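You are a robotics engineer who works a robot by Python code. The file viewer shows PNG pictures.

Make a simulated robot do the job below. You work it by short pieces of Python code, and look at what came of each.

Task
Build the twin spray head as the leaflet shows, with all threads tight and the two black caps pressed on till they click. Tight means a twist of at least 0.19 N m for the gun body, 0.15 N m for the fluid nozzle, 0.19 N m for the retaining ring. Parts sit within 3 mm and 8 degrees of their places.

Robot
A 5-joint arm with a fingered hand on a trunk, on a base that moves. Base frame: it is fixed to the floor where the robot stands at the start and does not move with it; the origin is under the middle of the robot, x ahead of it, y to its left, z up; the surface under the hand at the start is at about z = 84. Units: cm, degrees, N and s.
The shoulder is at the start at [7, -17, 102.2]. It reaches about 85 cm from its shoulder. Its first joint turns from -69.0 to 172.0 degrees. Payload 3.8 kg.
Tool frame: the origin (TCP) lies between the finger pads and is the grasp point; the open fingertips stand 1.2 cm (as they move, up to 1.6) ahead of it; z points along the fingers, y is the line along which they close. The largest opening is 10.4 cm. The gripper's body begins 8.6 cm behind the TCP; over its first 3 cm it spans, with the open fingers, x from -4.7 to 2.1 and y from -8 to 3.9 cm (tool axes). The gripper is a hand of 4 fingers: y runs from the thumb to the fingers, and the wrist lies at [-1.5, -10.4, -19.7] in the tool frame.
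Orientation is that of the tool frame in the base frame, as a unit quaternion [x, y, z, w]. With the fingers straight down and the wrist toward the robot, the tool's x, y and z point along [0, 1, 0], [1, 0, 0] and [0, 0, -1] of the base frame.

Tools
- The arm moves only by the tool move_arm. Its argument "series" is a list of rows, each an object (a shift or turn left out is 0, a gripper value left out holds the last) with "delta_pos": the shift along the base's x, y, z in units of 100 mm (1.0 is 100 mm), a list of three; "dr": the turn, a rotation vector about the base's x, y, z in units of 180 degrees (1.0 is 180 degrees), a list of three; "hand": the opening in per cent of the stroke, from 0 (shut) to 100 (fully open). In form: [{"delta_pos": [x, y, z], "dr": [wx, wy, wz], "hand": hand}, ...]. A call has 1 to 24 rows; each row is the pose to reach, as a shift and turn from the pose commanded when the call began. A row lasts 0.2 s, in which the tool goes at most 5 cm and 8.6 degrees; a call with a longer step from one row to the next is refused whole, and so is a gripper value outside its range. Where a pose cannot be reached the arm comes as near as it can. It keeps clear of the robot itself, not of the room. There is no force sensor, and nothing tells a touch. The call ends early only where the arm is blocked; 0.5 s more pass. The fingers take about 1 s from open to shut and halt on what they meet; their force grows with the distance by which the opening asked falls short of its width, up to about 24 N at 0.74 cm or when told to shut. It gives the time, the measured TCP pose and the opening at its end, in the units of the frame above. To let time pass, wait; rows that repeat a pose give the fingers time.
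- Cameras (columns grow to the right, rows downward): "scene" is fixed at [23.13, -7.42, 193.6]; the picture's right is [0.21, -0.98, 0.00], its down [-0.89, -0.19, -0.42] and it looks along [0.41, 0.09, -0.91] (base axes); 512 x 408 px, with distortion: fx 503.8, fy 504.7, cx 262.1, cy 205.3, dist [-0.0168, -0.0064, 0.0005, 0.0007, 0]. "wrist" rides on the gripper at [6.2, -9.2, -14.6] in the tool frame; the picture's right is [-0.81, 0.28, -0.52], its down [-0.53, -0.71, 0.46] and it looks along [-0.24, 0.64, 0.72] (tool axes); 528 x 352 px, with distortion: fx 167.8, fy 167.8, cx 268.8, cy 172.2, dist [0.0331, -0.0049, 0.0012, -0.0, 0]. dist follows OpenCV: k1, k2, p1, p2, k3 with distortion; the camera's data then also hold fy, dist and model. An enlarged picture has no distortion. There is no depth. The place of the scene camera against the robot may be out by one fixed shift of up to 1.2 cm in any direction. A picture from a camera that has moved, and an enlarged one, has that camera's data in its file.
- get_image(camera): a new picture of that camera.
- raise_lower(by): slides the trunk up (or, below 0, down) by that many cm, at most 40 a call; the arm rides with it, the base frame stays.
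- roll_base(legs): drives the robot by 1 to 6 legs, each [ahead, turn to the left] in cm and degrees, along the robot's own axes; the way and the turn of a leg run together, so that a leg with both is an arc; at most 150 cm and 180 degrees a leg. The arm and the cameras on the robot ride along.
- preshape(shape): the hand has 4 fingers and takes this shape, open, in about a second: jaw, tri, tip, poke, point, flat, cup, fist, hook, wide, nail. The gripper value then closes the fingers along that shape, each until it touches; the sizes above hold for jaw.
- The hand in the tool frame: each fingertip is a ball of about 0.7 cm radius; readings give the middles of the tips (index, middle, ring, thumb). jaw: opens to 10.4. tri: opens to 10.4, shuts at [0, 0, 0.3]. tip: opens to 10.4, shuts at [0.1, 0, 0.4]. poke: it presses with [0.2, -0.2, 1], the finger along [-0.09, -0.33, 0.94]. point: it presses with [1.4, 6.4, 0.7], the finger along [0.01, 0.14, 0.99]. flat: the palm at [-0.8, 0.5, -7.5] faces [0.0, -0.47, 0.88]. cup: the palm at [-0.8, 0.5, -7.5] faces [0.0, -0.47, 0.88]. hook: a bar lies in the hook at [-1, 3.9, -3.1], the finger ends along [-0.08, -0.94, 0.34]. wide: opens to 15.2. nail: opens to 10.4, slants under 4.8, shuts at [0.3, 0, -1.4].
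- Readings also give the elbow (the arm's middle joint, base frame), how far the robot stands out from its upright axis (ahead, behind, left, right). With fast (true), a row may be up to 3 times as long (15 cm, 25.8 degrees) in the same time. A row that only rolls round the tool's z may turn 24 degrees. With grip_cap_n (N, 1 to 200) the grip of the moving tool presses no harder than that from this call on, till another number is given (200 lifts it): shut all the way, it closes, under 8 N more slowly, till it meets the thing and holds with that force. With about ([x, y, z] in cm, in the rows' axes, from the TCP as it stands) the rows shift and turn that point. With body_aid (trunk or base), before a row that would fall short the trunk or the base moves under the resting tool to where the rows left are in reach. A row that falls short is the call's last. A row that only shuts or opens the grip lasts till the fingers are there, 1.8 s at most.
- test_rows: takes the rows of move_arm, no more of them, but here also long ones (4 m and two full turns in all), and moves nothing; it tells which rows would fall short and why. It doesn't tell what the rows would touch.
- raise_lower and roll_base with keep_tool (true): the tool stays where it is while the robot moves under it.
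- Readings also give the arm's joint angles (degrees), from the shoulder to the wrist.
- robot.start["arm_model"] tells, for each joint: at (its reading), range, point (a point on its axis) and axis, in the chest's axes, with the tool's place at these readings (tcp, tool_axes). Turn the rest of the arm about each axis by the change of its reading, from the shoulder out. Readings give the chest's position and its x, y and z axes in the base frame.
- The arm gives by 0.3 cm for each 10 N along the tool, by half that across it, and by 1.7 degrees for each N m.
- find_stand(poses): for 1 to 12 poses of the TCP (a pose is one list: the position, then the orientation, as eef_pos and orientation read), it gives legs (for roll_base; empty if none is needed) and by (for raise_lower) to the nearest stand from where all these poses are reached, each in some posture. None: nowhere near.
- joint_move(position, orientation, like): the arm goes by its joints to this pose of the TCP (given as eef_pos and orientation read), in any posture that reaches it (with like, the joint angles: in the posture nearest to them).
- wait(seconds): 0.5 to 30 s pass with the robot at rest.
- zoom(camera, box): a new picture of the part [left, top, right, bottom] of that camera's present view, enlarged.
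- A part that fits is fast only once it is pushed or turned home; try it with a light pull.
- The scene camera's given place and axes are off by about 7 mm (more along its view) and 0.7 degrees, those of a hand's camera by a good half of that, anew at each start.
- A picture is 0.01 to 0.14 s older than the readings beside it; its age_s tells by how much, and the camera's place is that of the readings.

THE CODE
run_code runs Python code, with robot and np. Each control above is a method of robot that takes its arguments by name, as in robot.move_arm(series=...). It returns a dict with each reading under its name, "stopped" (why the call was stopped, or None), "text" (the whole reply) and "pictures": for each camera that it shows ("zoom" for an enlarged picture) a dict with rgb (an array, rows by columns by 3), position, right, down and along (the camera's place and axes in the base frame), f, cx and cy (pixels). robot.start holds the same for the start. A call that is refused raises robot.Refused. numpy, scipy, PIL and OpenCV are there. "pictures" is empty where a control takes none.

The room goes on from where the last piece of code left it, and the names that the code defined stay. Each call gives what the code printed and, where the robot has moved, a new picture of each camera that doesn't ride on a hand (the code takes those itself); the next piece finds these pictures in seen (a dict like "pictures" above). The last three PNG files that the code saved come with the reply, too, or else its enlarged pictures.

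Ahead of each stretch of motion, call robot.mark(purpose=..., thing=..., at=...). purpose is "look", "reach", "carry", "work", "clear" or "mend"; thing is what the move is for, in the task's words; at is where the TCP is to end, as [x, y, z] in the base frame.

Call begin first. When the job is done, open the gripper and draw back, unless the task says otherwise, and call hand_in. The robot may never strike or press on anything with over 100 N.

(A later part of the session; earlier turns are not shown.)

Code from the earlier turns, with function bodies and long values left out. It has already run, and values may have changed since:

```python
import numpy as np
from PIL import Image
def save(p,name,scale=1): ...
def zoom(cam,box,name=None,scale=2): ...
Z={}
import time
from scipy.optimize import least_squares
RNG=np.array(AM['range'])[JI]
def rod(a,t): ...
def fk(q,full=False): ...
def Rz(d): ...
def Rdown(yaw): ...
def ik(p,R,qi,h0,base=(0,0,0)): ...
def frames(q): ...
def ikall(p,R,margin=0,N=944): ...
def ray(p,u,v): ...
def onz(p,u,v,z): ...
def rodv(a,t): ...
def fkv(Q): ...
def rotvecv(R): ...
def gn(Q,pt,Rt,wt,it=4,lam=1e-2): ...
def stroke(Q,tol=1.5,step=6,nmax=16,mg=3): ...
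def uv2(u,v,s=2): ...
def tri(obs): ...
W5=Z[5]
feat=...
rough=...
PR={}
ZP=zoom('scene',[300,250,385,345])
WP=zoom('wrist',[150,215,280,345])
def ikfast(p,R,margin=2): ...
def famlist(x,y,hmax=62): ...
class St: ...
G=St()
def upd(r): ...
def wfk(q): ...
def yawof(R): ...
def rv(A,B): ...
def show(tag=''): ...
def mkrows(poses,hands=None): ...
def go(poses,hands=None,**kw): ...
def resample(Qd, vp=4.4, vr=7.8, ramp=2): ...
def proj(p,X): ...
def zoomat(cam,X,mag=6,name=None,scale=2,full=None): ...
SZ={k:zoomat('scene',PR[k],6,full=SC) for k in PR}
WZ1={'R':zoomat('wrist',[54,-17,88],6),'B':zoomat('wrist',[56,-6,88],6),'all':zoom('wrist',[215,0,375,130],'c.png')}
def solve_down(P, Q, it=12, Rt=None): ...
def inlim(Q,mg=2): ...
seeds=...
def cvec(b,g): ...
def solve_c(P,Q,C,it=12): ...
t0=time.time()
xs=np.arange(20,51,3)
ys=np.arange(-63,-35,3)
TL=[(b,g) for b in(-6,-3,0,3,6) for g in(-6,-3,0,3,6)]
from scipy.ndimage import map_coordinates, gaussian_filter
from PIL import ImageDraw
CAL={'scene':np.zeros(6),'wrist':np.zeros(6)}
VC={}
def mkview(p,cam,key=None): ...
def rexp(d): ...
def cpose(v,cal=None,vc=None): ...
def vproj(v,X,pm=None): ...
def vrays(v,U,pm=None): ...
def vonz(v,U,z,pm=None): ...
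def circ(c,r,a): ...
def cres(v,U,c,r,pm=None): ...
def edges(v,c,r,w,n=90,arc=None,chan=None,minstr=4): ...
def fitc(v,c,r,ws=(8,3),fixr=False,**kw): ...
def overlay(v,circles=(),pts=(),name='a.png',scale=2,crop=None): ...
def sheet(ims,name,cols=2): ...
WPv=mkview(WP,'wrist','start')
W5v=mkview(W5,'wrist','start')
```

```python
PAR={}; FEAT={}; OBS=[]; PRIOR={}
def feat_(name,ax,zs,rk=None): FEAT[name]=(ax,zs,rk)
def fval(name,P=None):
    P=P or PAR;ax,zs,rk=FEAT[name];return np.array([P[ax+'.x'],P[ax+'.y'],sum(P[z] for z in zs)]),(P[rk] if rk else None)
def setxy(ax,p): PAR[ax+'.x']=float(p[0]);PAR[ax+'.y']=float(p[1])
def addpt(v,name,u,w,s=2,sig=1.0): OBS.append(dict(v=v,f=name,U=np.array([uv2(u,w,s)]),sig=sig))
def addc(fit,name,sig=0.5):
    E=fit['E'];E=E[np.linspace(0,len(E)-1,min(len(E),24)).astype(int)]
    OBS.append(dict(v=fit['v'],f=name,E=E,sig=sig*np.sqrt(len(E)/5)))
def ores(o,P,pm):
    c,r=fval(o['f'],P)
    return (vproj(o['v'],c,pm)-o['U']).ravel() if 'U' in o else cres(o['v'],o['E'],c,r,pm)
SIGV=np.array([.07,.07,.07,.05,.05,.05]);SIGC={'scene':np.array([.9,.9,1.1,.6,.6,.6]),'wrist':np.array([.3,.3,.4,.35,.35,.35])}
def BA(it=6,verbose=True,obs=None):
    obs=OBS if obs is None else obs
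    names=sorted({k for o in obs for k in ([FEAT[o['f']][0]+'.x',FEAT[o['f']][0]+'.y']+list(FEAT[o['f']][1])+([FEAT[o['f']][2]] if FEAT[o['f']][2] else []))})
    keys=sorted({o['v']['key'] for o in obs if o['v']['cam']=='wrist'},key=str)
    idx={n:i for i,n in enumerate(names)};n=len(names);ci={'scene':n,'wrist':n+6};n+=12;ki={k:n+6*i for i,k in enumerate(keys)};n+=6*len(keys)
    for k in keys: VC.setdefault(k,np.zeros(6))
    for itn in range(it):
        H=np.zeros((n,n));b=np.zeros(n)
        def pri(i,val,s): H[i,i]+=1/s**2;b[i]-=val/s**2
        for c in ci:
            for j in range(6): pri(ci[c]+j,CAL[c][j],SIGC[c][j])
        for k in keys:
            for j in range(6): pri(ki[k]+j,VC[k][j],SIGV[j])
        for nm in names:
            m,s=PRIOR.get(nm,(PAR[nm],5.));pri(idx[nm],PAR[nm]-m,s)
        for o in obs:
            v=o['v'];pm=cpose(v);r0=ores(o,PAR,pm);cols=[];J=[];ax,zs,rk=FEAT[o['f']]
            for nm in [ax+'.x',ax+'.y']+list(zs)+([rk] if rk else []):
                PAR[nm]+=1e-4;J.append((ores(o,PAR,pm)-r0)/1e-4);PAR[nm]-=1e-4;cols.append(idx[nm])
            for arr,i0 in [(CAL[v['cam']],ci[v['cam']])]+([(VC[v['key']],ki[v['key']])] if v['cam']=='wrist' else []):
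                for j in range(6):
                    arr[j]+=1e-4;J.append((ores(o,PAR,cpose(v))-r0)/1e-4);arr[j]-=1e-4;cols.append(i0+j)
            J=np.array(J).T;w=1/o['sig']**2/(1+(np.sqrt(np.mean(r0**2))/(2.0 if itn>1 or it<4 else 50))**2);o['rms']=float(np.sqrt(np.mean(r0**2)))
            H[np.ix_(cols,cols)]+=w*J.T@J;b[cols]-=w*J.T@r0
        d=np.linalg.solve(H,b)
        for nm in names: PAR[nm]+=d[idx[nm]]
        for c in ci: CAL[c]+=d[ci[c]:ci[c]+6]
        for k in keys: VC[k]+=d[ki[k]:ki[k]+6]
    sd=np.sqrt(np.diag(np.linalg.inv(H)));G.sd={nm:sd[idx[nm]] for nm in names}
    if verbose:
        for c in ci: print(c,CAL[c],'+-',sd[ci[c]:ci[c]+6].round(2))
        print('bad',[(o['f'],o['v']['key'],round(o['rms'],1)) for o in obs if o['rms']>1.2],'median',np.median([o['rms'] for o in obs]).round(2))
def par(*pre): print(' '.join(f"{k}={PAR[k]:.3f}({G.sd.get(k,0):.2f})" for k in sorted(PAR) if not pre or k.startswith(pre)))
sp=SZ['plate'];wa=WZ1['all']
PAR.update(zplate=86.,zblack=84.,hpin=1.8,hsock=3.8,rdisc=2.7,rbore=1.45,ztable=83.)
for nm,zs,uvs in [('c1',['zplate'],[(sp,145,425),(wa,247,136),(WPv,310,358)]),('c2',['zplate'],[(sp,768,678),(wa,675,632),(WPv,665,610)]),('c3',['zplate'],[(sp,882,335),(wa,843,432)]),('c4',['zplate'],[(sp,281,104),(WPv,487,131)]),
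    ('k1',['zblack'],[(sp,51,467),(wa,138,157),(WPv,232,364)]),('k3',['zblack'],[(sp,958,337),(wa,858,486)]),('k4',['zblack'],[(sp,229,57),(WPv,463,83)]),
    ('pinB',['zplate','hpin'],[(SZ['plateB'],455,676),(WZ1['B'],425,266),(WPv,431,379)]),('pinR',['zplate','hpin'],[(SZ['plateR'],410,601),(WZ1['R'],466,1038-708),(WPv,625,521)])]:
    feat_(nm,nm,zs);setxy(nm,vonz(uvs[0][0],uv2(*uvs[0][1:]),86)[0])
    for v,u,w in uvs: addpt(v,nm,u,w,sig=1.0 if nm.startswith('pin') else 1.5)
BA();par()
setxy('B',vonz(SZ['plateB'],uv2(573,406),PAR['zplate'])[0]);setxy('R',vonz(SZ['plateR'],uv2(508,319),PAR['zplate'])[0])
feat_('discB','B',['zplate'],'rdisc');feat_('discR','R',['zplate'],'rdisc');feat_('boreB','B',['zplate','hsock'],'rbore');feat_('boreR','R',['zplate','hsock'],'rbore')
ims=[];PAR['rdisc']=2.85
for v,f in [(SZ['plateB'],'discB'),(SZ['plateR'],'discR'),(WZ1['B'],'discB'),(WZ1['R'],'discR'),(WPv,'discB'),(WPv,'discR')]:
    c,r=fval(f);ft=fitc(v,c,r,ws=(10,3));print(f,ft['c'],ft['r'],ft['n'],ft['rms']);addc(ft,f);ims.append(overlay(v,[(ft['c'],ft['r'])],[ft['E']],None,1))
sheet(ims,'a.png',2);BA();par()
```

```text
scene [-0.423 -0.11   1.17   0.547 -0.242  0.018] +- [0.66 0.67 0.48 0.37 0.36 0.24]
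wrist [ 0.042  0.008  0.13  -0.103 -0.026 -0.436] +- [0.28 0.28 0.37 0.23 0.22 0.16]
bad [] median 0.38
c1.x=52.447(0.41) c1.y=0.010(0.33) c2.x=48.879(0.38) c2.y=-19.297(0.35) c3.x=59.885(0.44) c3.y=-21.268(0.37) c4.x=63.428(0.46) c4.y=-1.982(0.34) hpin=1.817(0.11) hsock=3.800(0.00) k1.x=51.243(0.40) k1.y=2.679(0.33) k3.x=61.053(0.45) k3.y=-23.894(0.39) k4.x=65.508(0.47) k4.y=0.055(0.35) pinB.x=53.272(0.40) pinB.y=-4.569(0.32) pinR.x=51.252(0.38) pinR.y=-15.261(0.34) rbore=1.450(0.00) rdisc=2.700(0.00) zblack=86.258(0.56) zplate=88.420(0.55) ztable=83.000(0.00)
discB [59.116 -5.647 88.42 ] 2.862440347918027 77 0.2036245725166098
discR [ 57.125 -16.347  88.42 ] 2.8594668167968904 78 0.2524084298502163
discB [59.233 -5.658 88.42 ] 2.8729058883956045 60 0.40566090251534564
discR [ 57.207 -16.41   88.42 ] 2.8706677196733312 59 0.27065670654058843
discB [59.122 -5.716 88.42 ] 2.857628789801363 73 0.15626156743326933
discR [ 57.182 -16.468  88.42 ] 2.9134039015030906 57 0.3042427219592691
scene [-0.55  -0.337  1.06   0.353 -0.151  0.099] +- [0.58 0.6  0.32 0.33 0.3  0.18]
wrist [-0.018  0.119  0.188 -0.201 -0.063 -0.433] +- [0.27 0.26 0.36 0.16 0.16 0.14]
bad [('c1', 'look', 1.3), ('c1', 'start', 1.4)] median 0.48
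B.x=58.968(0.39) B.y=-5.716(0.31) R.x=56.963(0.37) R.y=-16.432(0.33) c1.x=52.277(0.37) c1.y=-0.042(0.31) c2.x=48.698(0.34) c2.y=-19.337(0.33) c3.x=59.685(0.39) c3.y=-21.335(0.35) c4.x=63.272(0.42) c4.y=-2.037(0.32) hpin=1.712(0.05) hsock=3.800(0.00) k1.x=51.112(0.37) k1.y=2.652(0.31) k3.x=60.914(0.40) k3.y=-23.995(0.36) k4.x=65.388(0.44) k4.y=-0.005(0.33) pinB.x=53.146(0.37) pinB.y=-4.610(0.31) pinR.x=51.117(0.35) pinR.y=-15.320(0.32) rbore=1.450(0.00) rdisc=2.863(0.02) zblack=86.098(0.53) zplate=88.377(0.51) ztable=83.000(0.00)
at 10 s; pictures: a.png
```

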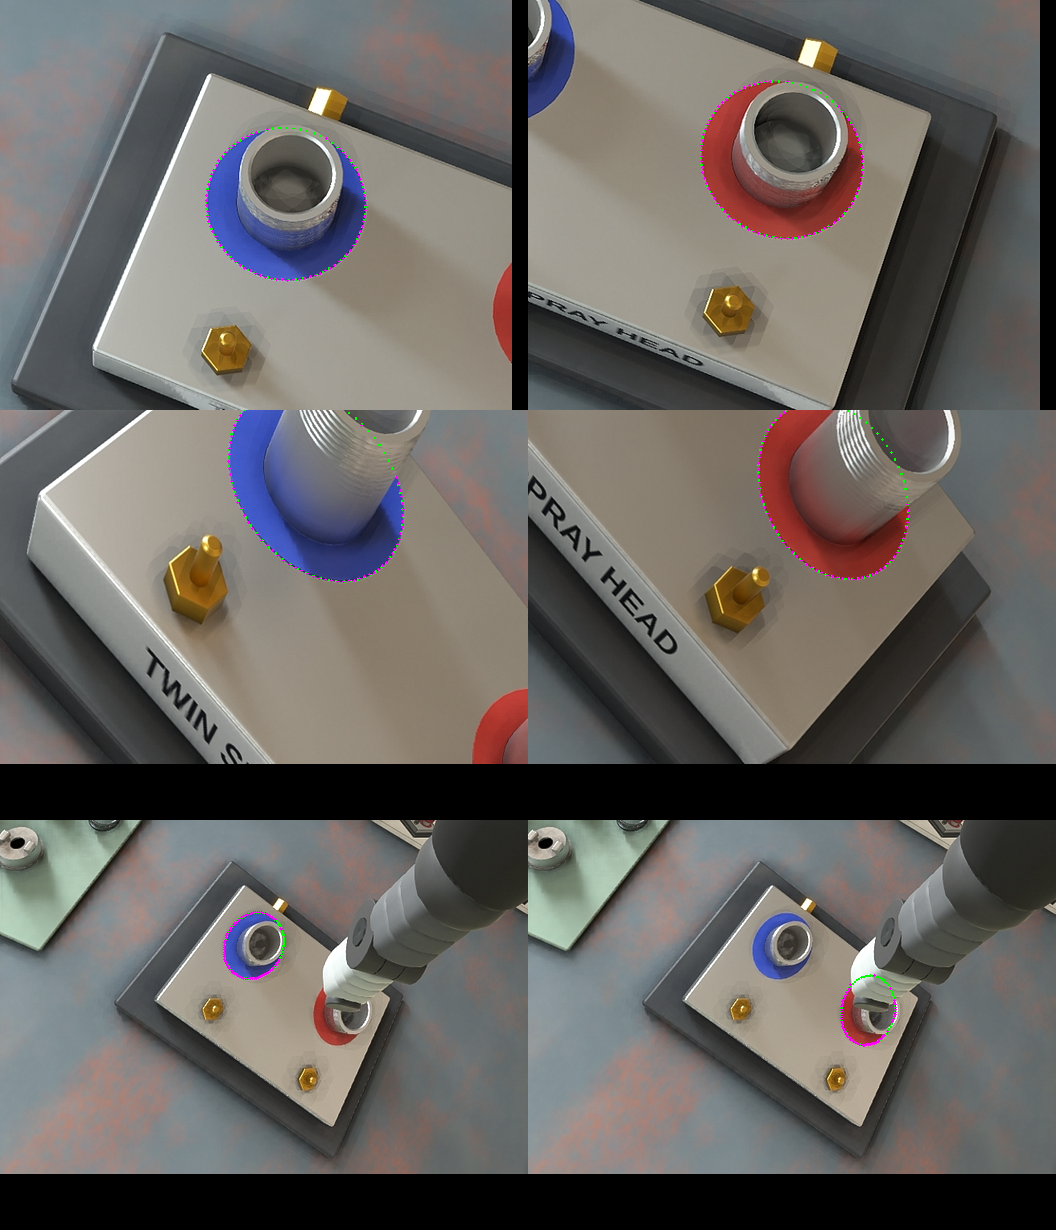

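```python
PAR.update(zmat=85.0,hdisc=.5,hseal=.3,rdO=1.6,rdI=.7,rsO=1.05,rsI=.62)
for k in PR: setxy(k,vonz(SZ[k],proj(SZ[k],PR[k])[0],PR[k][2]+0.5)[0])
ims=[]
for k,hk,ro in [('disc1','hdisc','rdO'),('disc2','hdisc','rdO'),('seal1','hseal','rsO'),('seal2','hseal','rsO')]:
    feat_(k+'O',k,['zmat',hk],ro)
    c,r=fval(k+'O');ft=fitc(SZ[k],c,r,ws=(7,2));print(k,ft['c'],ft['r'],ft['n'],ft['rms']);ims.append(overlay(SZ[k],[(ft['c'],ft['r'])],[ft['E']],None,2).crop((312,210,712,610)))
sheet(ims,'a.png',2)
azs=np.arange(10,-71,-5)
for hz in (25,32,40,47,55):
    print('h-z',hz,' az',' '.join('%4d'%a for a in azs))
    for r in (58,62,66,70,74,78,81):
        P=np.array([[r*np.cos(np.radians(a)),r*np.sin(np.radians(a)),-hz] for a in azs]);res=np.full(len(P),np.nan)
        for sd in ([10,0,90,-63,0],[40,10,50,-60,20],[10,25,90,-80,60],[25,35,70,-100,100]):
            Q,e,yw=solve_down(P,np.tile(np.array(sd,float),(len(P),1)),25);ok=(e<0.02)&inlim(Q,2)&(Q[:,2]>15)&np.isnan(res);res[ok]=yw[ok]
        print('   r',r,'   ',' '.join('%4d'%v if v==v else '   .' for v in res))
```

```text
disc1 [70.4   17.654 85.5  ] 1.6469745107354117 83 0.13267872099901612
disc2 [75.413 20.728 85.5  ] 1.6476453578918306 85 0.15349483961411844
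seal1 [70.832 13.427 85.3  ] 1.079702494003179 90 0.09945754162346987
seal2 [54.737 37.403 85.3  ] 1.081673669114679 90 0.09822873108759675
h-z 25  az   10    5    0   -5  -10  -15  -20  -25  -30  -35  -40  -45  -50  -55  -60  -65  -70
   r 58        .    .   32   22   11    0  -10    .    .    .    .    .    .    .    .    .    .
   r 62        .    .   28   19    9   -1  -12  -24    .    .    .    .    .    .    .    .    .
   r 66        .   33   25   16    7   -3  -13  -25  -37  -52    .    .    .    .    .    .    .
   r 70        .   29   22   14    5   -4  -14  -25  -37  -51  -67    .    .    .    .    .    .
   r 74        .   25   19   11    3   -5  -15  -25  -37  -50  -64  -82    .    .    .    .    .
   r 78        .    .    .    9    2   -6  -15  -25  -36  -48  -61  -76  -94 -115    .    .    .
   r 81        .    .    .    .    .   -6  -14  -24  -34  -45  -58  -72  -88 -106 -124 -142 -156
h-z 32  az   10    5    0   -5  -10  -15  -20  -25  -30  -35  -40  -45  -50  -55  -60  -65  -70
   r 58        .    .   30   21   11    0   -9  -20  -33  -46    .    .    .    .    .    .    .
   r 62        .    .   27   18    8   -1  -11  -22  -35  -48  -65    .    .    .    .    .    .
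   r 66        .   33   24   16    6   -2  -13  -24  -36  -49  -66    .    .    .    .    .    .
   r 70        .   29   22   13    5   -4  -14  -25  -36  -49  -65  -85    .    .    .    .    .
   r 74        .   25   19   11    3   -5  -14  -25  -36  -49  -63  -81 -103    .    .    .    .
   r 78        .    .    .    9    2   -5  -15  -24  -35  -47  -60  -76  -94 -117 -141 -160    .
   r 81        .    .    .    .    .   -5  -14  -24  -34  -45  -58  -72  -88 -106 -126 -143 -155
h-z 40  az   10    5    0   -5  -10  -15  -20  -25  -30  -35  -40  -45  -50  -55  -60  -65  -70
   r 58        .    .   28   19   10    0   -8  -18  -28  -40  -54  -73    .    .    .    .    .
   r 62        .   34   25   17    8   -1  -10  -20  -31  -43  -57  -77    .    .    .    .    .
   r 66        .   31   23   15    6   -2  -12  -22  -32  -45  -59  -78    .    .    .    .    .
   r 70        .   28   21   13    4   -4  -13  -23  -33  -45  -59  -77 -104    .    .    .    .
   r 74        .    .   17   11    3   -5  -14  -23  -34  -45  -59  -75  -96 -129 -164    .    .
   r 78        .    .    .    .    .   -5  -14  -23  -33  -44  -57  -71  -89 -111 -135 -152    .
   r 81        .    .    .    .    .    .    .  -22  -32  -43  -54  -68  -83 -101 -120 -135    .
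h-z 47  az   10    5    0   -5  -10  -15  -20  -25  -30  -35  -40  -45  -50  -55  -60  -65  -70
   r 58        .   33   25   17    9    0   -7  -16  -25  -34  -45  -58  -80    .    .    .    .
   r 62        .   31   23   15    7    0   -9  -18  -27  -37  -49  -63  -87    .    .    .    .
   r 66        .   29   21   13    5   -2  -11  -20  -29  -39  -51  -66  -90    .    .    .    .
   r 70        .    .   19   12    4   -3  -12  -21  -30  -41  -53  -68  -89 -143    .    .    .
   r 74        .    .    .    .    3   -4  -13  -21  -31  -41  -53  -67  -85 -112 -146    .    .
   r 78        .    .    .    .    .    .    .  -21  -31  -41  -52  -64  -80  -99 -121 -137    .
   r 81        .    .    .    .    .    .    .    .    .  -38  -49  -61  -75  -90 -107 -120    .
h-z 55  az   10    5    0   -5  -10  -15  -20  -25  -30  -35  -40  -45  -50  -55  -60  -65  -70
   r 58        .   29   22   15    7    0   -6  -13  -21  -28  -36  -44  -53  -66    .  -48  -66
   r 62       34   27   21   13    6    0   -8  -15  -23  -31  -40  -49  -61  -82    .    .  -54
   r 66        .    .   19   12    5   -2   -9  -17  -25  -34  -43  -53  -67  -91    .    .    .
   r 70        .    .    .    .    .   -3  -10  -18  -27  -35  -45  -56  -70  -91 -142    .    .
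   r 74        .    .    .    .    .    .    .  -19  -27  -36  -46  -57  -70  -87 -113 -134    .
   r 78        .    .    .    .    .    .    .    .    .    .    .  -55  -66  -80  -96    .    .
   r 81        .    .    .    .    .    .    .    .    .    .    .    .    .    .    .    .    .
at 10 s; pictures: a.png
```

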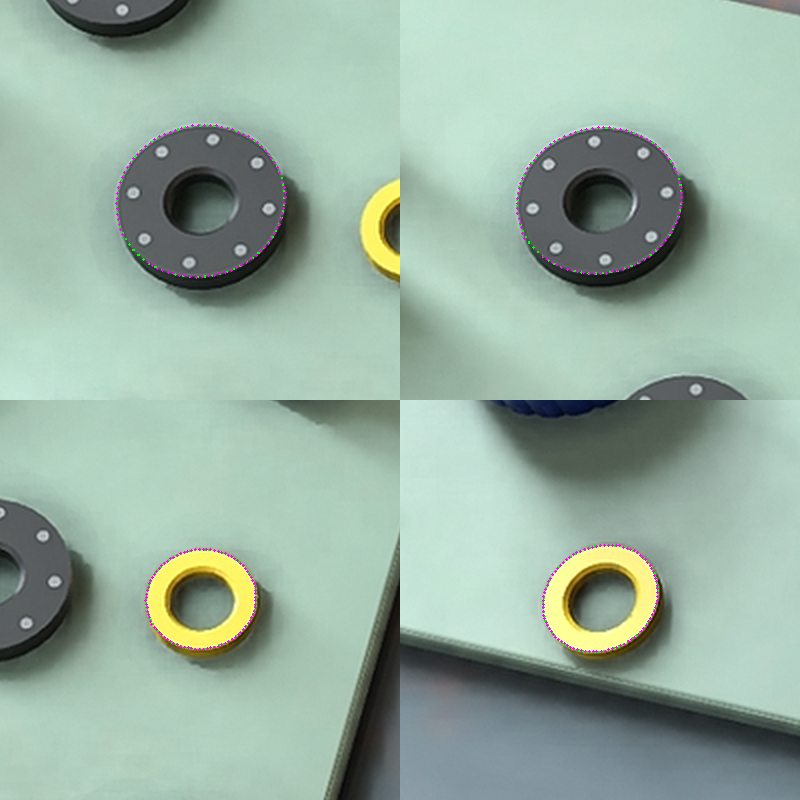

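```python
robot.mark(purpose='reach',thing='first spring',at=[64,13,95])
upd(robot.preshape(shape='tri'));print(G.st['fingertips'],G.st['opening'])
r=upd(robot.roll_base(legs=[[-3,80],[19,0],[0,-67]]));print(r['text'])
G.cmd=wfk(G.q);show()
w=robot.get_image(camera='wrist')['pictures']['wrist'];save(w,'c.png',2)
```

```text
[[0.88, 5.85, 0.29], [-0.94, 5.86, 0.43], [-2.43, -0.84, -5.12], [-0.04, -5.86, 0.22]] 10.17
time_s: 18.9
eef_pos: [33.25, 8.27, 97.57]
orientation: [0.603, 0.758, -0.197, -0.156]
opening: 10.17
shape: tri
fingertips: [[0.88, 5.85, 0.29], [-0.94, 5.86, 0.43], [-2.45, -0.74, -5.52], [-0.03, -6.01, 0.16]]
joint angles: [-10.4, 0.0, 0.0, 129.9, 0.0, -111.5, 0.2]
elbow: [8.59, 0.95, 108.43]
trunk travel left (down, up): [-87.6, 6.4]
robot x, y, heading: [1.09, 16.38, 12.9]
stands out: [38.1, 27.2, 30.9, 30.9]
chest position: [1.2, 16.69, 142.37]
chest axes: [[0.9738, 0.2273, -0.0001], [-0.2273, 0.9738, 0.0001], [0.0001, -0.0001, 1.0]]
 t=18.9 p=[33.25  8.27 97.57] yaw=13.0 z=[-0.473 -0.11  -0.874] open=10.17 q=[ -10.4    0.   129.9 -111.5    0.2] chest=[  1.2   16.69 142.37] head=13.14 | meas-fk [-0.17  -0.084  0.059] [-0.1   0.06  0.08] | meas-cmd [-0.17  -0.084  0.059] [-0.1   0.06  0.08]
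at 19 s; pictures: scene, c.png
```

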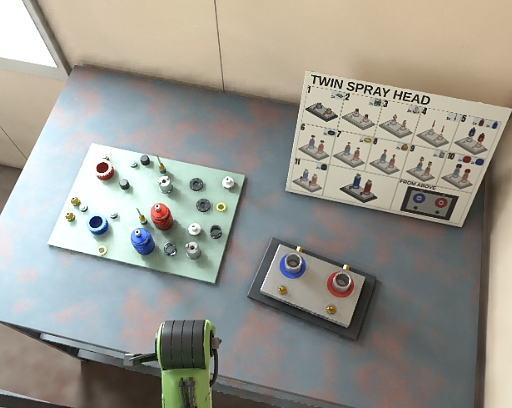

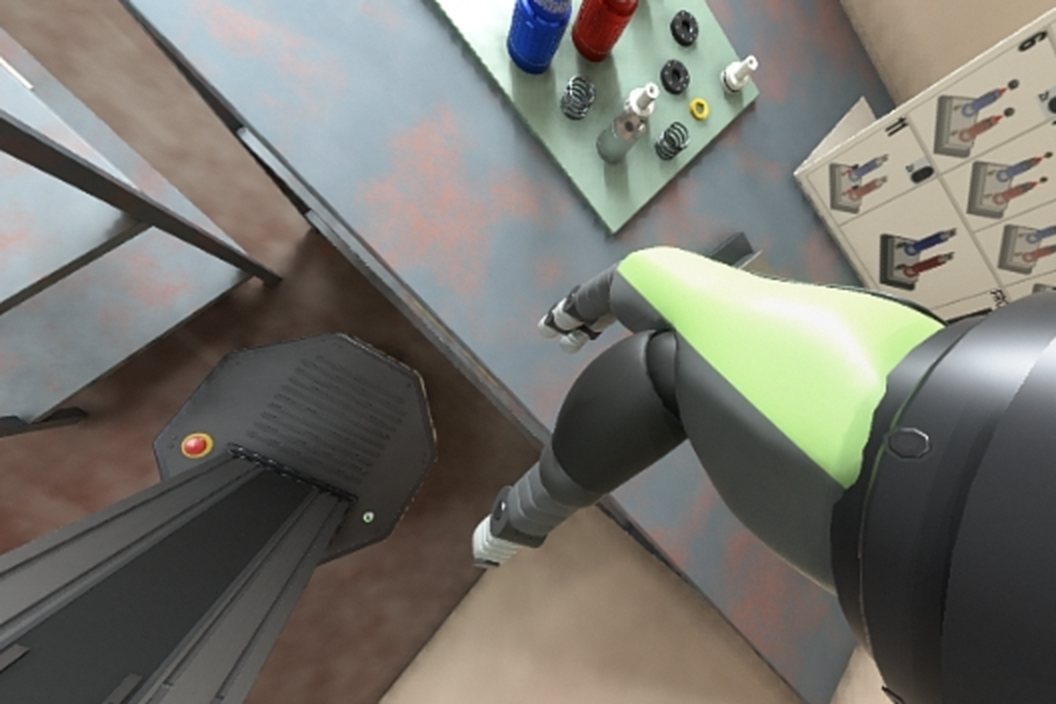

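```python
def wz(X,mag=6,cam='wrist'):
    if getattr(G,'fullkey',None)!=(len(G.log),cam):
        G.full=robot.get_image(camera=cam)['pictures'][cam];G.fullkey=(len(G.log),cam)
    return mkview(zoomat(cam,X,mag,full=G.full),cam)
def xy(k,z=0): return np.array([PAR[k+'.x'],PAR[k+'.y'],z])
V={}
V['a']=wz(xy('seal1',86)+[-1,3,0]);V['b']=wz(xy('spr2',86.5)+[2,1,0]);V['c']=wz(xy('air1',87)+[2,-2,0])
for k in 'abc': overlay(V[k],[fval(f) for f in('disc1O','disc2O','seal1O')],name=k+'.png')
```

```text
at 19 s; pictures: a.png, b.png, c.png
```

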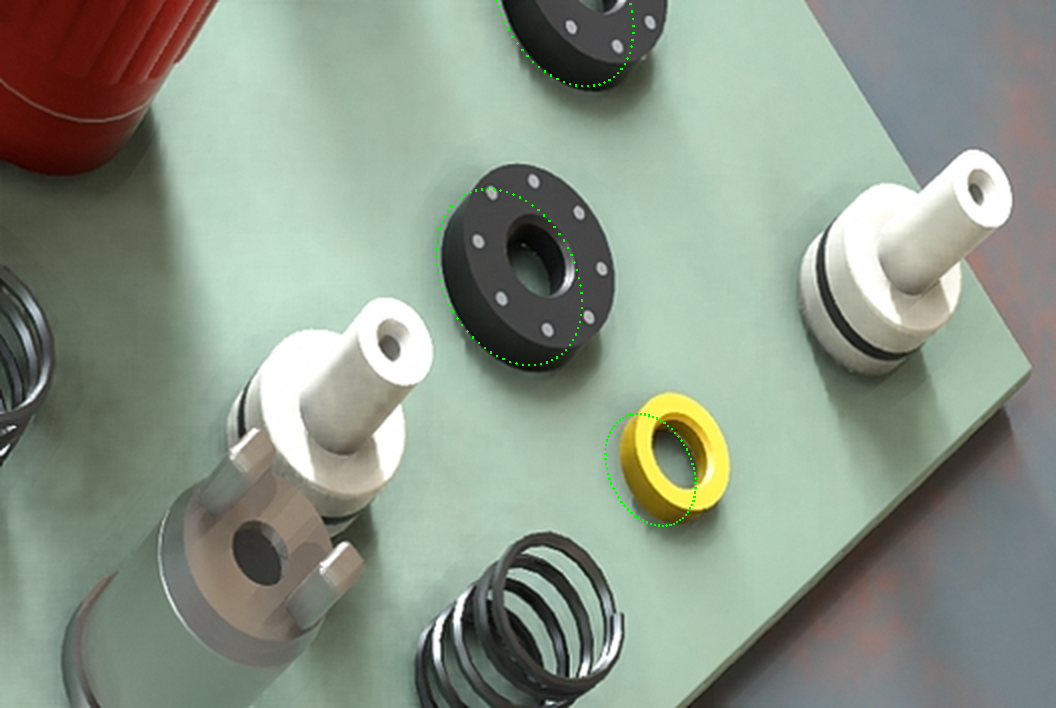

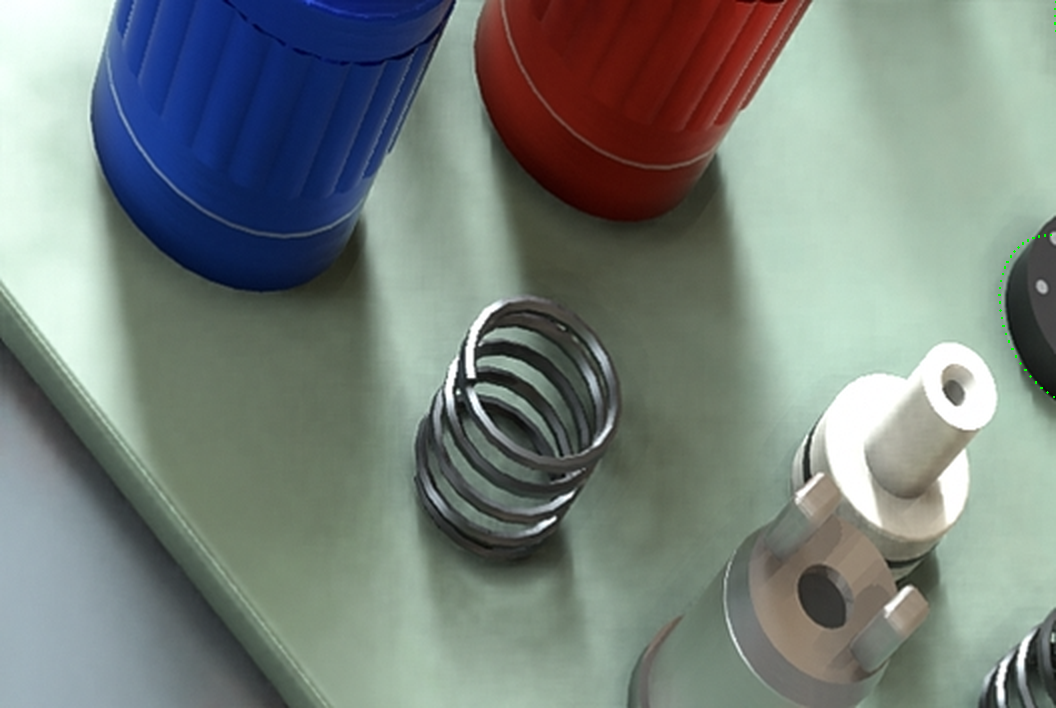

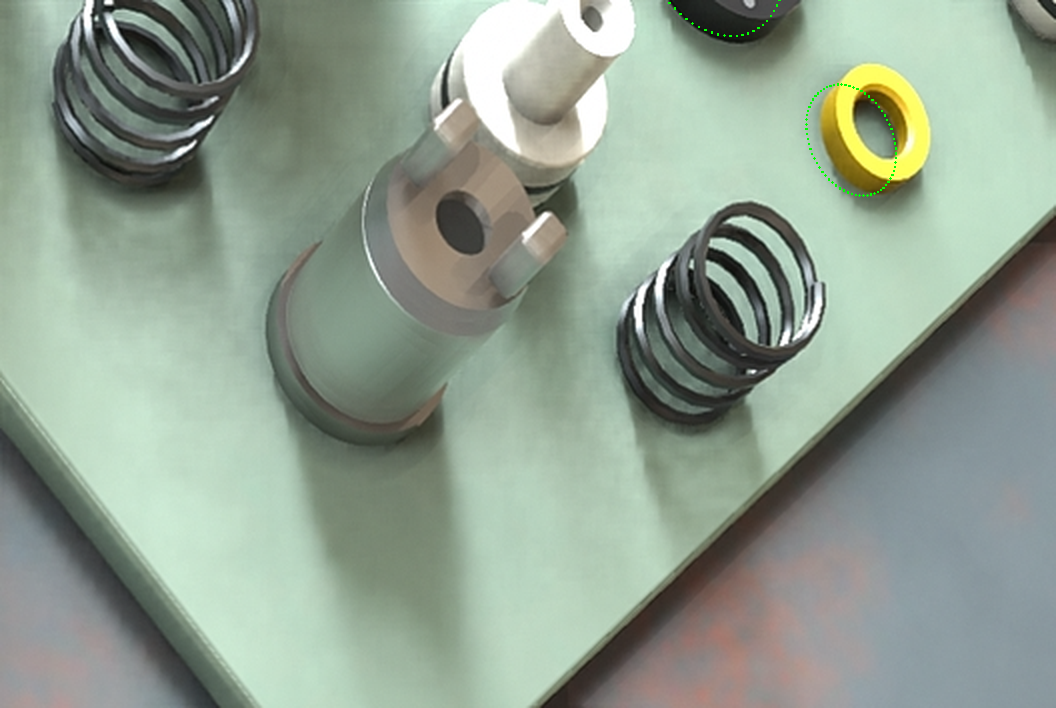

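```python
ZV={i:mkview(Z[i],'scene') for i in range(5)}
PAR.update(hpis=2.8,hair=4.,hspr=2.4,hndl=7.3,hbody=8.3,hnoz=2.3,hring=2.8,hcap=2.,hpeg=1.2)
HK={'spr':'hspr','pis':'hpis','ndl':'hndl','bod':'hbody','dis':'hdisc','sea':'hseal','noz':'hnoz','air':'hair','rin':'hring','cap':'hcap','peg':'hpeg'}
for k in PR: feat_(k+'T',k,['zmat',HK[k[:3]]])
PRIOR['hseal']=(0.45,0.1)
for k,(zi,u,v,h) in rough.items():
    if k not in('pis2','disc2'): addpt(ZV[zi],k+'T',u,v,sig=1.0)
addpt(SZ['disc2'],'pis2T',889,353);addpt(SZ['disc2'],'disc2T',512,409)
for k,(_,(a,b)) in feat.items(): addpt(W5v,k+'T',a,b,sig=1.0)
addpt(W5v,'pis2T',720,334);addpt(W5v,'disc2T',613,311)
for k,vv,u,v in [('disc1','a',540,255),('seal1','a',684,447),('pis1','a',393,341),('pis2','a',982,188),('air1','a',260,552),('spr1','c',759,280),('spr2','b',541,382)]: addpt(V[vv],k+'T',u,v)
BA(8);par()
```

```text
scene [-0.818 -0.4    1.248  0.316 -0.013  0.16 ] +- [0.46 0.45 0.24 0.25 0.22 0.13]
wrist [-0.017  0.054  0.382 -0.286 -0.189 -0.405] +- [0.24 0.23 0.3  0.13 0.11 0.12]
bad [('c1', 'start', 1.5), ('bodyRT', 'start', 1.5), ('pis1T', 'start', 1.6)] median 0.32
B.x=59.051(0.34) B.y=-5.686(0.28) R.x=57.030(0.32) R.y=-16.411(0.30) air1.x=58.512(0.35) air1.y=16.634(0.28) air2.x=73.051(0.42) air2.y=27.424(0.31) bodyB.x=57.698(0.36) bodyB.y=27.758(0.31) bodyR.x=64.224(0.39) bodyR.y=25.300(0.31) c1.x=52.361(0.32) c1.y=0.005(0.28) c2.x=48.754(0.30) c2.y=-19.312(0.30) c3.x=59.744(0.34) c3.y=-21.322(0.32) c4.x=63.365(0.36) c4.y=-2.008(0.29) cap1.x=71.462(0.47) cap1.y=37.222(0.40) cap2.x=78.904(0.52) cap2.y=34.381(0.39) disc1.x=70.197(0.40) disc1.y=17.484(0.29) disc2.x=75.208(0.42) disc2.y=20.540(0.30) hair=3.168(0.14) hbody=8.737(0.37) hcap=1.776(0.56) hdisc=0.570(0.14) hndl=7.824(0.48) hnoz=2.322(0.36) hpeg=0.981(0.33)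 hpin=1.731(0.05) hpis=2.726(0.13) hring=2.392(0.33) hseal=0.450(0.10) hsock=3.800(0.00) hspr=2.052(0.13) k1.x=51.192(0.32) k1.y=2.708(0.28) k3.x=60.965(0.36) k3.y=-23.988(0.33) k4.x=65.481(0.38) k4.y=0.021(0.30) ndl1.x=63.405(0.40) ndl1.y=29.866(0.34) ndl2.x=77.282(0.49) ndl2.y=29.507(0.35) noz1.x=64.834(0.41) noz1.y=47.116(0.38) noz2.x=60.859(0.39) noz2.y=46.894(0.38) pegA.x=63.585(0.39) pegA.y=37.382(0.34) pegB.x=63.787(0.40) pegB.y=44.855(0.37) pegC.x=77.518(0.46) pegC.y=37.035(0.35) pegD.x=77.752(0.47) pegD.y=44.468(0.38) pinB.x=53.223(0.32) pinB.y=-4.573(0.28) pinR.x=51.176(0.31) pinR.y=-15.290(0.29) pis1.x=63.627(0.37) pis1.y=17.731(0.29) pis2.x=76.881(0.43) pis2.y=13.042(0.29) rbore=1.450(0.00) rdI=0.700(0.00) rdO=1.600(0.00) rdisc=2.866(0.01) ringB.x=60.249(0.38) ringB.y=39.863(0.35) ringR.x=74.009(0.45) ringR.y=43.178(0.37) rsI=0.620(0.00) rsO=1.050(0.00) seal1.x=70.574(0.40) seal1.y=13.302(0.29) seal2.x=54.630(0.36) seal2.y=37.084(0.32) spr1.x=63.940(0.37) spr1.y=12.848(0.28) spr2.x=57.809(0.35) spr2.y=21.825(0.29) zblack=85.847(0.42) zmat=85.429(0.42) zplate=88.123(0.39) ztable=83.000(0.00)
at 19 s; pictures: none, as the robot has not moved
```

```python
DOWN=np.array([0,0,-1.]);EZ=np.array([0,0,1.]);O3=np.zeros(3)
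def chest(head=None,h=None,cp=None):
    cp=G.cp.copy() if cp is None else np.array(cp,float)
    if h is not None: cp[2]=h
    return cp,Rz(G.head if head is None else head)
def ikw(P,q,off=O3,C=EZ,ch=None,it=30):
    cp,cR=ch or chest();Pl=cR.T@(np.array(P,float)-cp);Q=np.array(q,float)[None]
    for k in range(it):
        p,R,J,_=fkv(Q);o=R[0]@off;z=R[0]@C
        Jp=J[0,:3]+np.cross(J[0,3:].T,o).T
        e=np.r_[Pl-p[0]-o,30*np.cross(z,DOWN)[:2]];Jw=np.r_[Jp,30*J[0,3:5]]
        if np.linalg.norm(e)<1e-4: break
        dq=np.degrees(np.linalg.solve(Jw.T@Jw+1e-3*np.eye(5),Jw.T@e));Q=Q+dq*min(1,15/(abs(dq).max()+1e-9))
    return Q[0],np.linalg.norm(e)
def wfk(q,ch=None):
    cp,cR=ch or chest();p,R=fk(q);return cp+cR@p,cR@R
def rounded(W,rad=3.0,ds=0.25):
    W=[np.array(w,float) for w in W];pts=[W[0]]
    for i in range(1,len(W)-1):
        a,b,c=W[i-1],W[i],W[i+1];r=rad[i-1] if np.ndim(rad) else rad
        la,lc=np.linalg.norm(a-b),np.linalg.norm(c-b)
        p0=b+(a-b)/la*min(r,la*(0.5 if i>1 else 1));p1=b+(c-b)/lc*min(r,lc*(0.5 if i<len(W)-2 else 1))
        for t in np.linspace(0,1,12): pts.append((1-t)**2*p0+2*t*(1-t)*b+t*t*p1)
    pts.append(W[-1]);pts=np.array(pts);s=np.r_[0,np.cumsum(np.linalg.norm(np.diff(pts,axis=0),axis=1))]
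    ss=np.linspace(0,s[-1],max(3,int(s[-1]/ds)+1));return np.stack([np.interp(ss,s,pts[:,j]) for j in range(3)],1)
def track(Ps,q,off=O3,C=EZ,ch=None):
    out=[]
    for i,P in enumerate(Ps):
        qn,e=ikw(P,q,off,C if np.ndim(C)==1 else C[i],ch)
        if e>0.01 or not inlim(qn,1) or (i and abs(qn-q).max()>8): raise RuntimeError(f'path fails at {P} q={qn} e={e:.2f}')
        q=qn;out.append(q)
    return np.array(out)
def pct(w): return float(np.clip(w/10.36*100,0,100))
def runq(Qs,hands=None,**kw):
    ok=go([wfk(q) for q in Qs],hands,**kw);G.qc=Qs[-1].copy();return ok
G.qc=G.q.copy()
qh,e=ikw(xy('spr1',95),[10,0,90,-63,0]);print(qh,e,yawof(wfk(qh)[1]))
Qd=G.qc+np.linspace(0,1,60)[:,None]*(qh-G.qc);Qs=resample(Qd)
print(np.array([wfk(q)[0] for q in Qs]).round(0).tolist())
n=len(Qs)
runq(Qs,[max(pct(4.6),100-12*(i+1)) for i in range(n)]);show();print(G.st['fingertips'])
w=robot.get_image(camera='wrist')['pictures']['wrist'];save(w,'a.png',2)
V={'s':wz(xy('spr1',87),4)};overlay(V['s'],[(fval('spr1T')[0],1.3)],name='b.png')
```

```text
[ 19.999   2.542  82.415 -65.5     3.981] 8.639395369736493e-07 9.078646185939663
[[35.0, 9.0, 97.0], [37.0, 9.0, 96.0], [41.0, 10.0, 96.0], [45.0, 10.0, 95.0], [49.0, 11.0, 95.0], [52.0, 11.0, 94.0], [56.0, 12.0, 94.0], [60.0, 12.0, 94.0], [63.0, 13.0, 95.0], [64.0, 13.0, 95.0]]
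 t=21.4 p=[63.89 12.76 95.16] yaw=8.8 z=[ 0.001  0.002 -1.   ] open=4.53 q=[ 20.2   2.6  82.5 -65.7   4.2] chest=[  1.22  16.68 142.37] head=13.21 | meas-fk [-0.209 -0.137 -0.052] [-0.01  0.   -0.19] | meas-cmd [-0.05  -0.088  0.16 ] [ 0.09 -0.07 -0.32]
[[0.94, 2.99, 0.34], [-0.84, 3.0, 0.38], [-2.45, -0.74, -5.52], [0.02, -3.11, 0.2]]
at 21 s; pictures: scene, a.png, b.png
```

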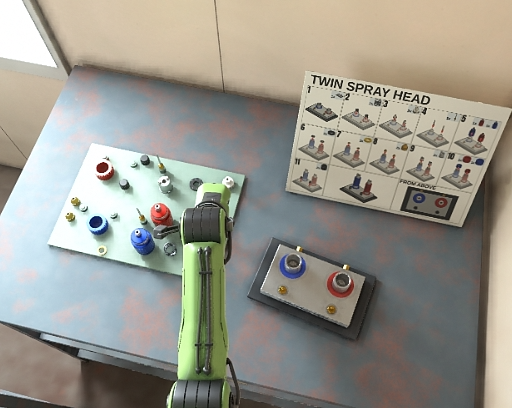

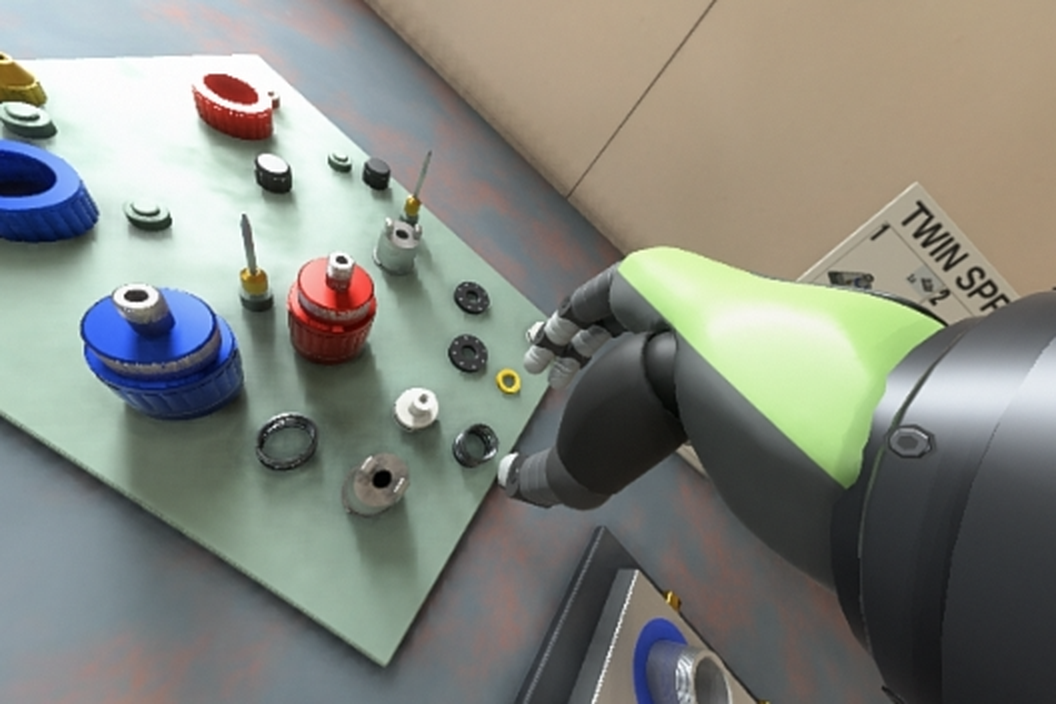

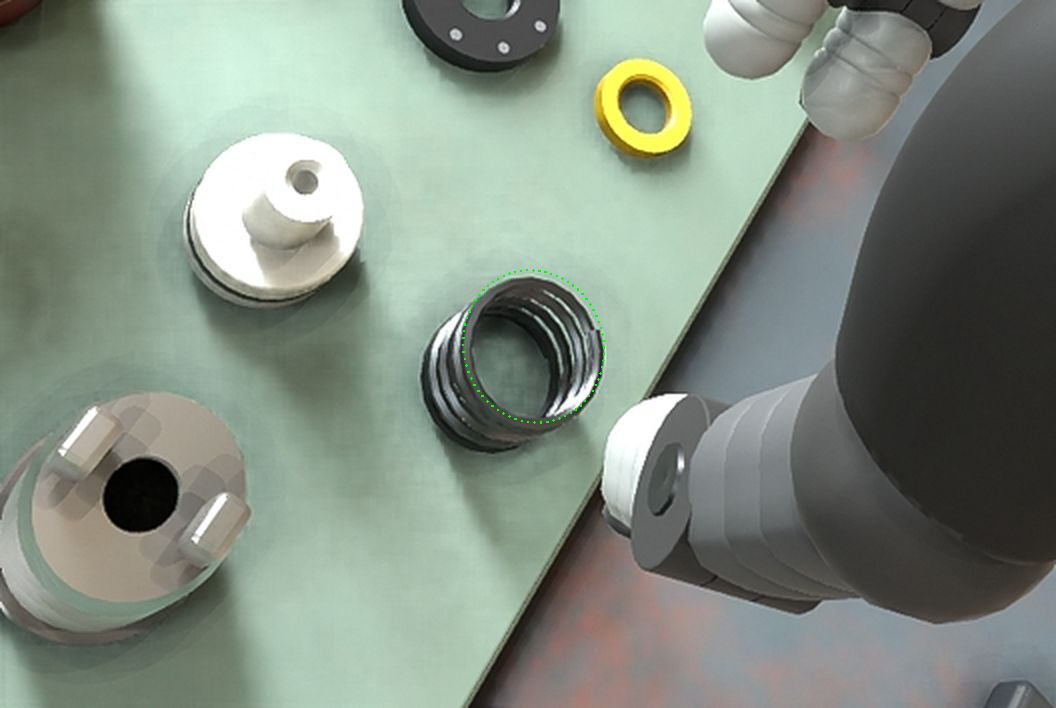

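```python
def dots(v,name):
    c,r=fval(name);g=np.asarray(v['rgb']).astype(np.float32).mean(2)
    U=vproj(v,circ(c,r,np.linspace(0,6.28,40)));px=np.linalg.norm(U.max(0)-U.min(0))/(2.83*r)
    sg=0.09*px;d=gaussian_filter(g,sg*.7)-gaussian_filter(g,sg*2)
    from scipy.ndimage import maximum_filter,minimum_filter
    ys,xs=np.where((d==maximum_filter(d,int(sg*4)|1))&(d>12));pts=[]
    for y,x in zip(ys,xs):
        if abs(np.linalg.norm(vonz(v,[x,y],c[2])[0,:2]-c[:2])-r)>0.33: continue
        k=int(sg*2.2)+1
        if y<k or x<k or y+k>=g.shape[0] or x+k>=g.shape[1]: continue
        w=g[y-k:y+k+1,x-k:x+k+1];rim=np.r_[w[0],w[-1],w[:,0],w[:,-1]]
        if np.percentile(rim,85)>0.5*(w.max()+rim.min()): continue
        w=np.clip(w-0.5*(w[k,k]+np.median(rim)),0,None);yy,xx=np.mgrid[-k:k+1,-k:k+1];pts.append([x+(w*xx).sum()/w.sum(),y+(w*yy).sum()/w.sum()])
    E=np.array(pts)
    if len(E)<5: return None
    x=least_squares(lambda x:cres(v,E,np.r_[x[:2],c[2]],x[2]),np.r_[c[:2],r],loss='cauchy').x
    rr=cres(v,E,np.r_[x[:2],c[2]],x[2]);E=E[abs(rr)<1]
    return dict(v=v,c=np.r_[x[:2],c[2]],r=x[2],E=E,n=len(E),rms=float(np.sqrt(np.mean(rr[abs(rr)<1]**2))))
def arcfor(v,c,kind):
    if kind is None: return None
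    d=c-cpose(v)[0];a=np.degrees(np.arctan2(d[1],d[0]))+(180 if kind=='near' else 0);return (a-80,a+80)
def crop(v,circles,pts=(),size=260,lab=''):
    U=np.vstack([vproj(v,circ(c,r,np.linspace(0,6.28,20))) for c,r in circles]);m=(U.max(0)+U.min(0))/2+.5;h=max(U.max(0)-U.min(0))*0.75+6
    im=overlay(v,circles,pts,None,3).crop([int(3*t) for t in (m[0]-h,m[1]-h,m[0]+h,m[1]+h)]).resize((size,size),Image.LANCZOS)
    ImageDraw.Draw(im).text((3,3),lab,fill=(255,0,0));return im
KIND={}
def meas(v,f,ws=(6,2),add=False,**kw):
    c,r=fval(f);kind=KIND.get(f)
    ft=dots(v,f) if kind=='dots' else fitc(v,c,r,ws=ws,arc=arcfor(v,c,kind),**kw)
    if ft is None: return None
    ft['f']=f;ft['d']=ft['c'][:2]-c[:2];ft['dr']=ft['r']-r
    if add: addc(ft,f,0.3 if kind=='dots' else 0.5)
    return ft
def report(fts,name='a.png',cols=4):
    fts=[t for t in fts if t]
    for i,t in enumerate(fts): print(i,t['f'],t['v']['key'],'d',t['d'].round(3),'r %.3f dr %.3f n %d rms %.2f'%(t['r'],t['dr'],t['n'],t['rms']))
    sheet([crop(t['v'],[(t['c'],t['r'])],[t['E']],lab=f"{i} {t['f']}") for i,t in enumerate(fts)],name,cols);return fts
PAR.update(rdot=1.27,rair=.5,rstudI=.27,rringI=1.62,rringO=2.3,rcapT=.85,rpeg=.52,rpisT=.6)
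for k in('disc1','disc2'): feat_(k+'D',k,['zmat','hdisc'],'rdot');KIND[k+'D']='dots'
for k in('seal1','seal2'): KIND[k+'O']='far';feat_(k+'B',k,['zmat'],'rsO');KIND[k+'B']='near'
for k in('air1','air2'): feat_(k+'H',k,['zmat','hair'],'rair')
for k in('bodyR','bodyB'): feat_(k+'H',k,['zmat','hbody'],'rstudI')
for k in('ringR','ringB'): feat_(k+'I',k,['zmat','hring'],'rringI')
for k in('cap1','cap2'): feat_(k+'C',k,['zmat','hcap'],'rcapT')
PAR['rsO']=1.08
L=['disc1D','disc2D','seal1O','seal1B','seal2O','seal2B','air1H','air2H','ringRI','ringBI','cap1C','cap2C']
FS=report([meas(SZ[FEAT[f][0]],f,ws=(4,2)) for f in L],'a.png')
VW={k:wz(fval(k+'T')[0]) for k in PR if not k.startswith(('noz','seal2'))}
FW=report([meas(VW[FEAT[f][0]],f,ws=(9,2)) for f in L if FEAT[f][0] in VW],'b.png')
sheet([overlay(VW[k],[(fval(k+'T')[0],.25)],name=None) for k in('bodyR','ndl1')],'c.png',1)
```

```text
0 disc1D scene d [0.003 0.017] r 1.342 dr 0.072 n 8 rms 0.03
1 disc2D scene d [-0.023  0.004] r 1.343 dr 0.073 n 8 rms 0.08
2 seal1O scene d [ 0.009 -0.018] r 1.070 dr -0.010 n 90 rms 0.05
3 seal1B scene d [0.211 0.068] r 1.081 dr 0.001 n 89 rms 0.11
4 seal2O scene d [0.008 0.021] r 1.072 dr -0.008 n 90 rms 0.08
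5 seal2B scene d [0.131 0.193] r 1.069 dr -0.011 n 90 rms 0.08
6 air1H scene d [-0.006  0.019] r 0.489 dr -0.011 n 86 rms 0.13
7 air2H scene d [0.012 0.006] r 0.488 dr -0.012 n 90 rms 0.08
8 ringRI scene d [-0.031  0.004] r 1.510 dr -0.110 n 90 rms 0.09
9 ringBI scene d [0.005 0.013] r 1.511 dr -0.109 n 90 rms 0.09
10 cap1C scene d [0.024 0.037] r 0.871 dr 0.021 n 82 rms 0.36
11 cap2C scene d [-0.036  0.051] r 0.885 dr 0.035 n 72 rms 0.27
0 disc1D 6 d [-0.168 -0.061] r 1.335 dr 0.065 n 8 rms 0.26
1 disc2D 6 d [-0.206 -0.09 ] r 1.340 dr 0.070 n 8 rms 0.35
2 seal1O 6 d [-0.192 -0.029] r 1.062 dr -0.018 n 90 rms 0.08
3 seal1B 6 d [ 0.13  -0.108] r 1.091 dr 0.011 n 84 rms 0.15
4 air1H 6 d [-0.13  -0.083] r 0.485 dr -0.015 n 67 rms 0.29
5 air2H 6 d [-0.225 -0.141] r 0.486 dr -0.014 n 90 rms 0.07
6 ringRI 6 d [-0.337 -0.321] r 1.491 dr -0.129 n 89 rms 0.14
7 ringBI 6 d [0.151 0.002] r 1.723 dr 0.103 n 10 rms 0.20
8 cap1C 6 d [-0.231 -0.209] r 0.857 dr 0.007 n 89 rms 0.35
9 cap2C 6 d [-0.334 -0.158] r 0.879 dr 0.029 n 73 rms 0.28
at 21 s; pictures: a.png, b.png, c.png
```

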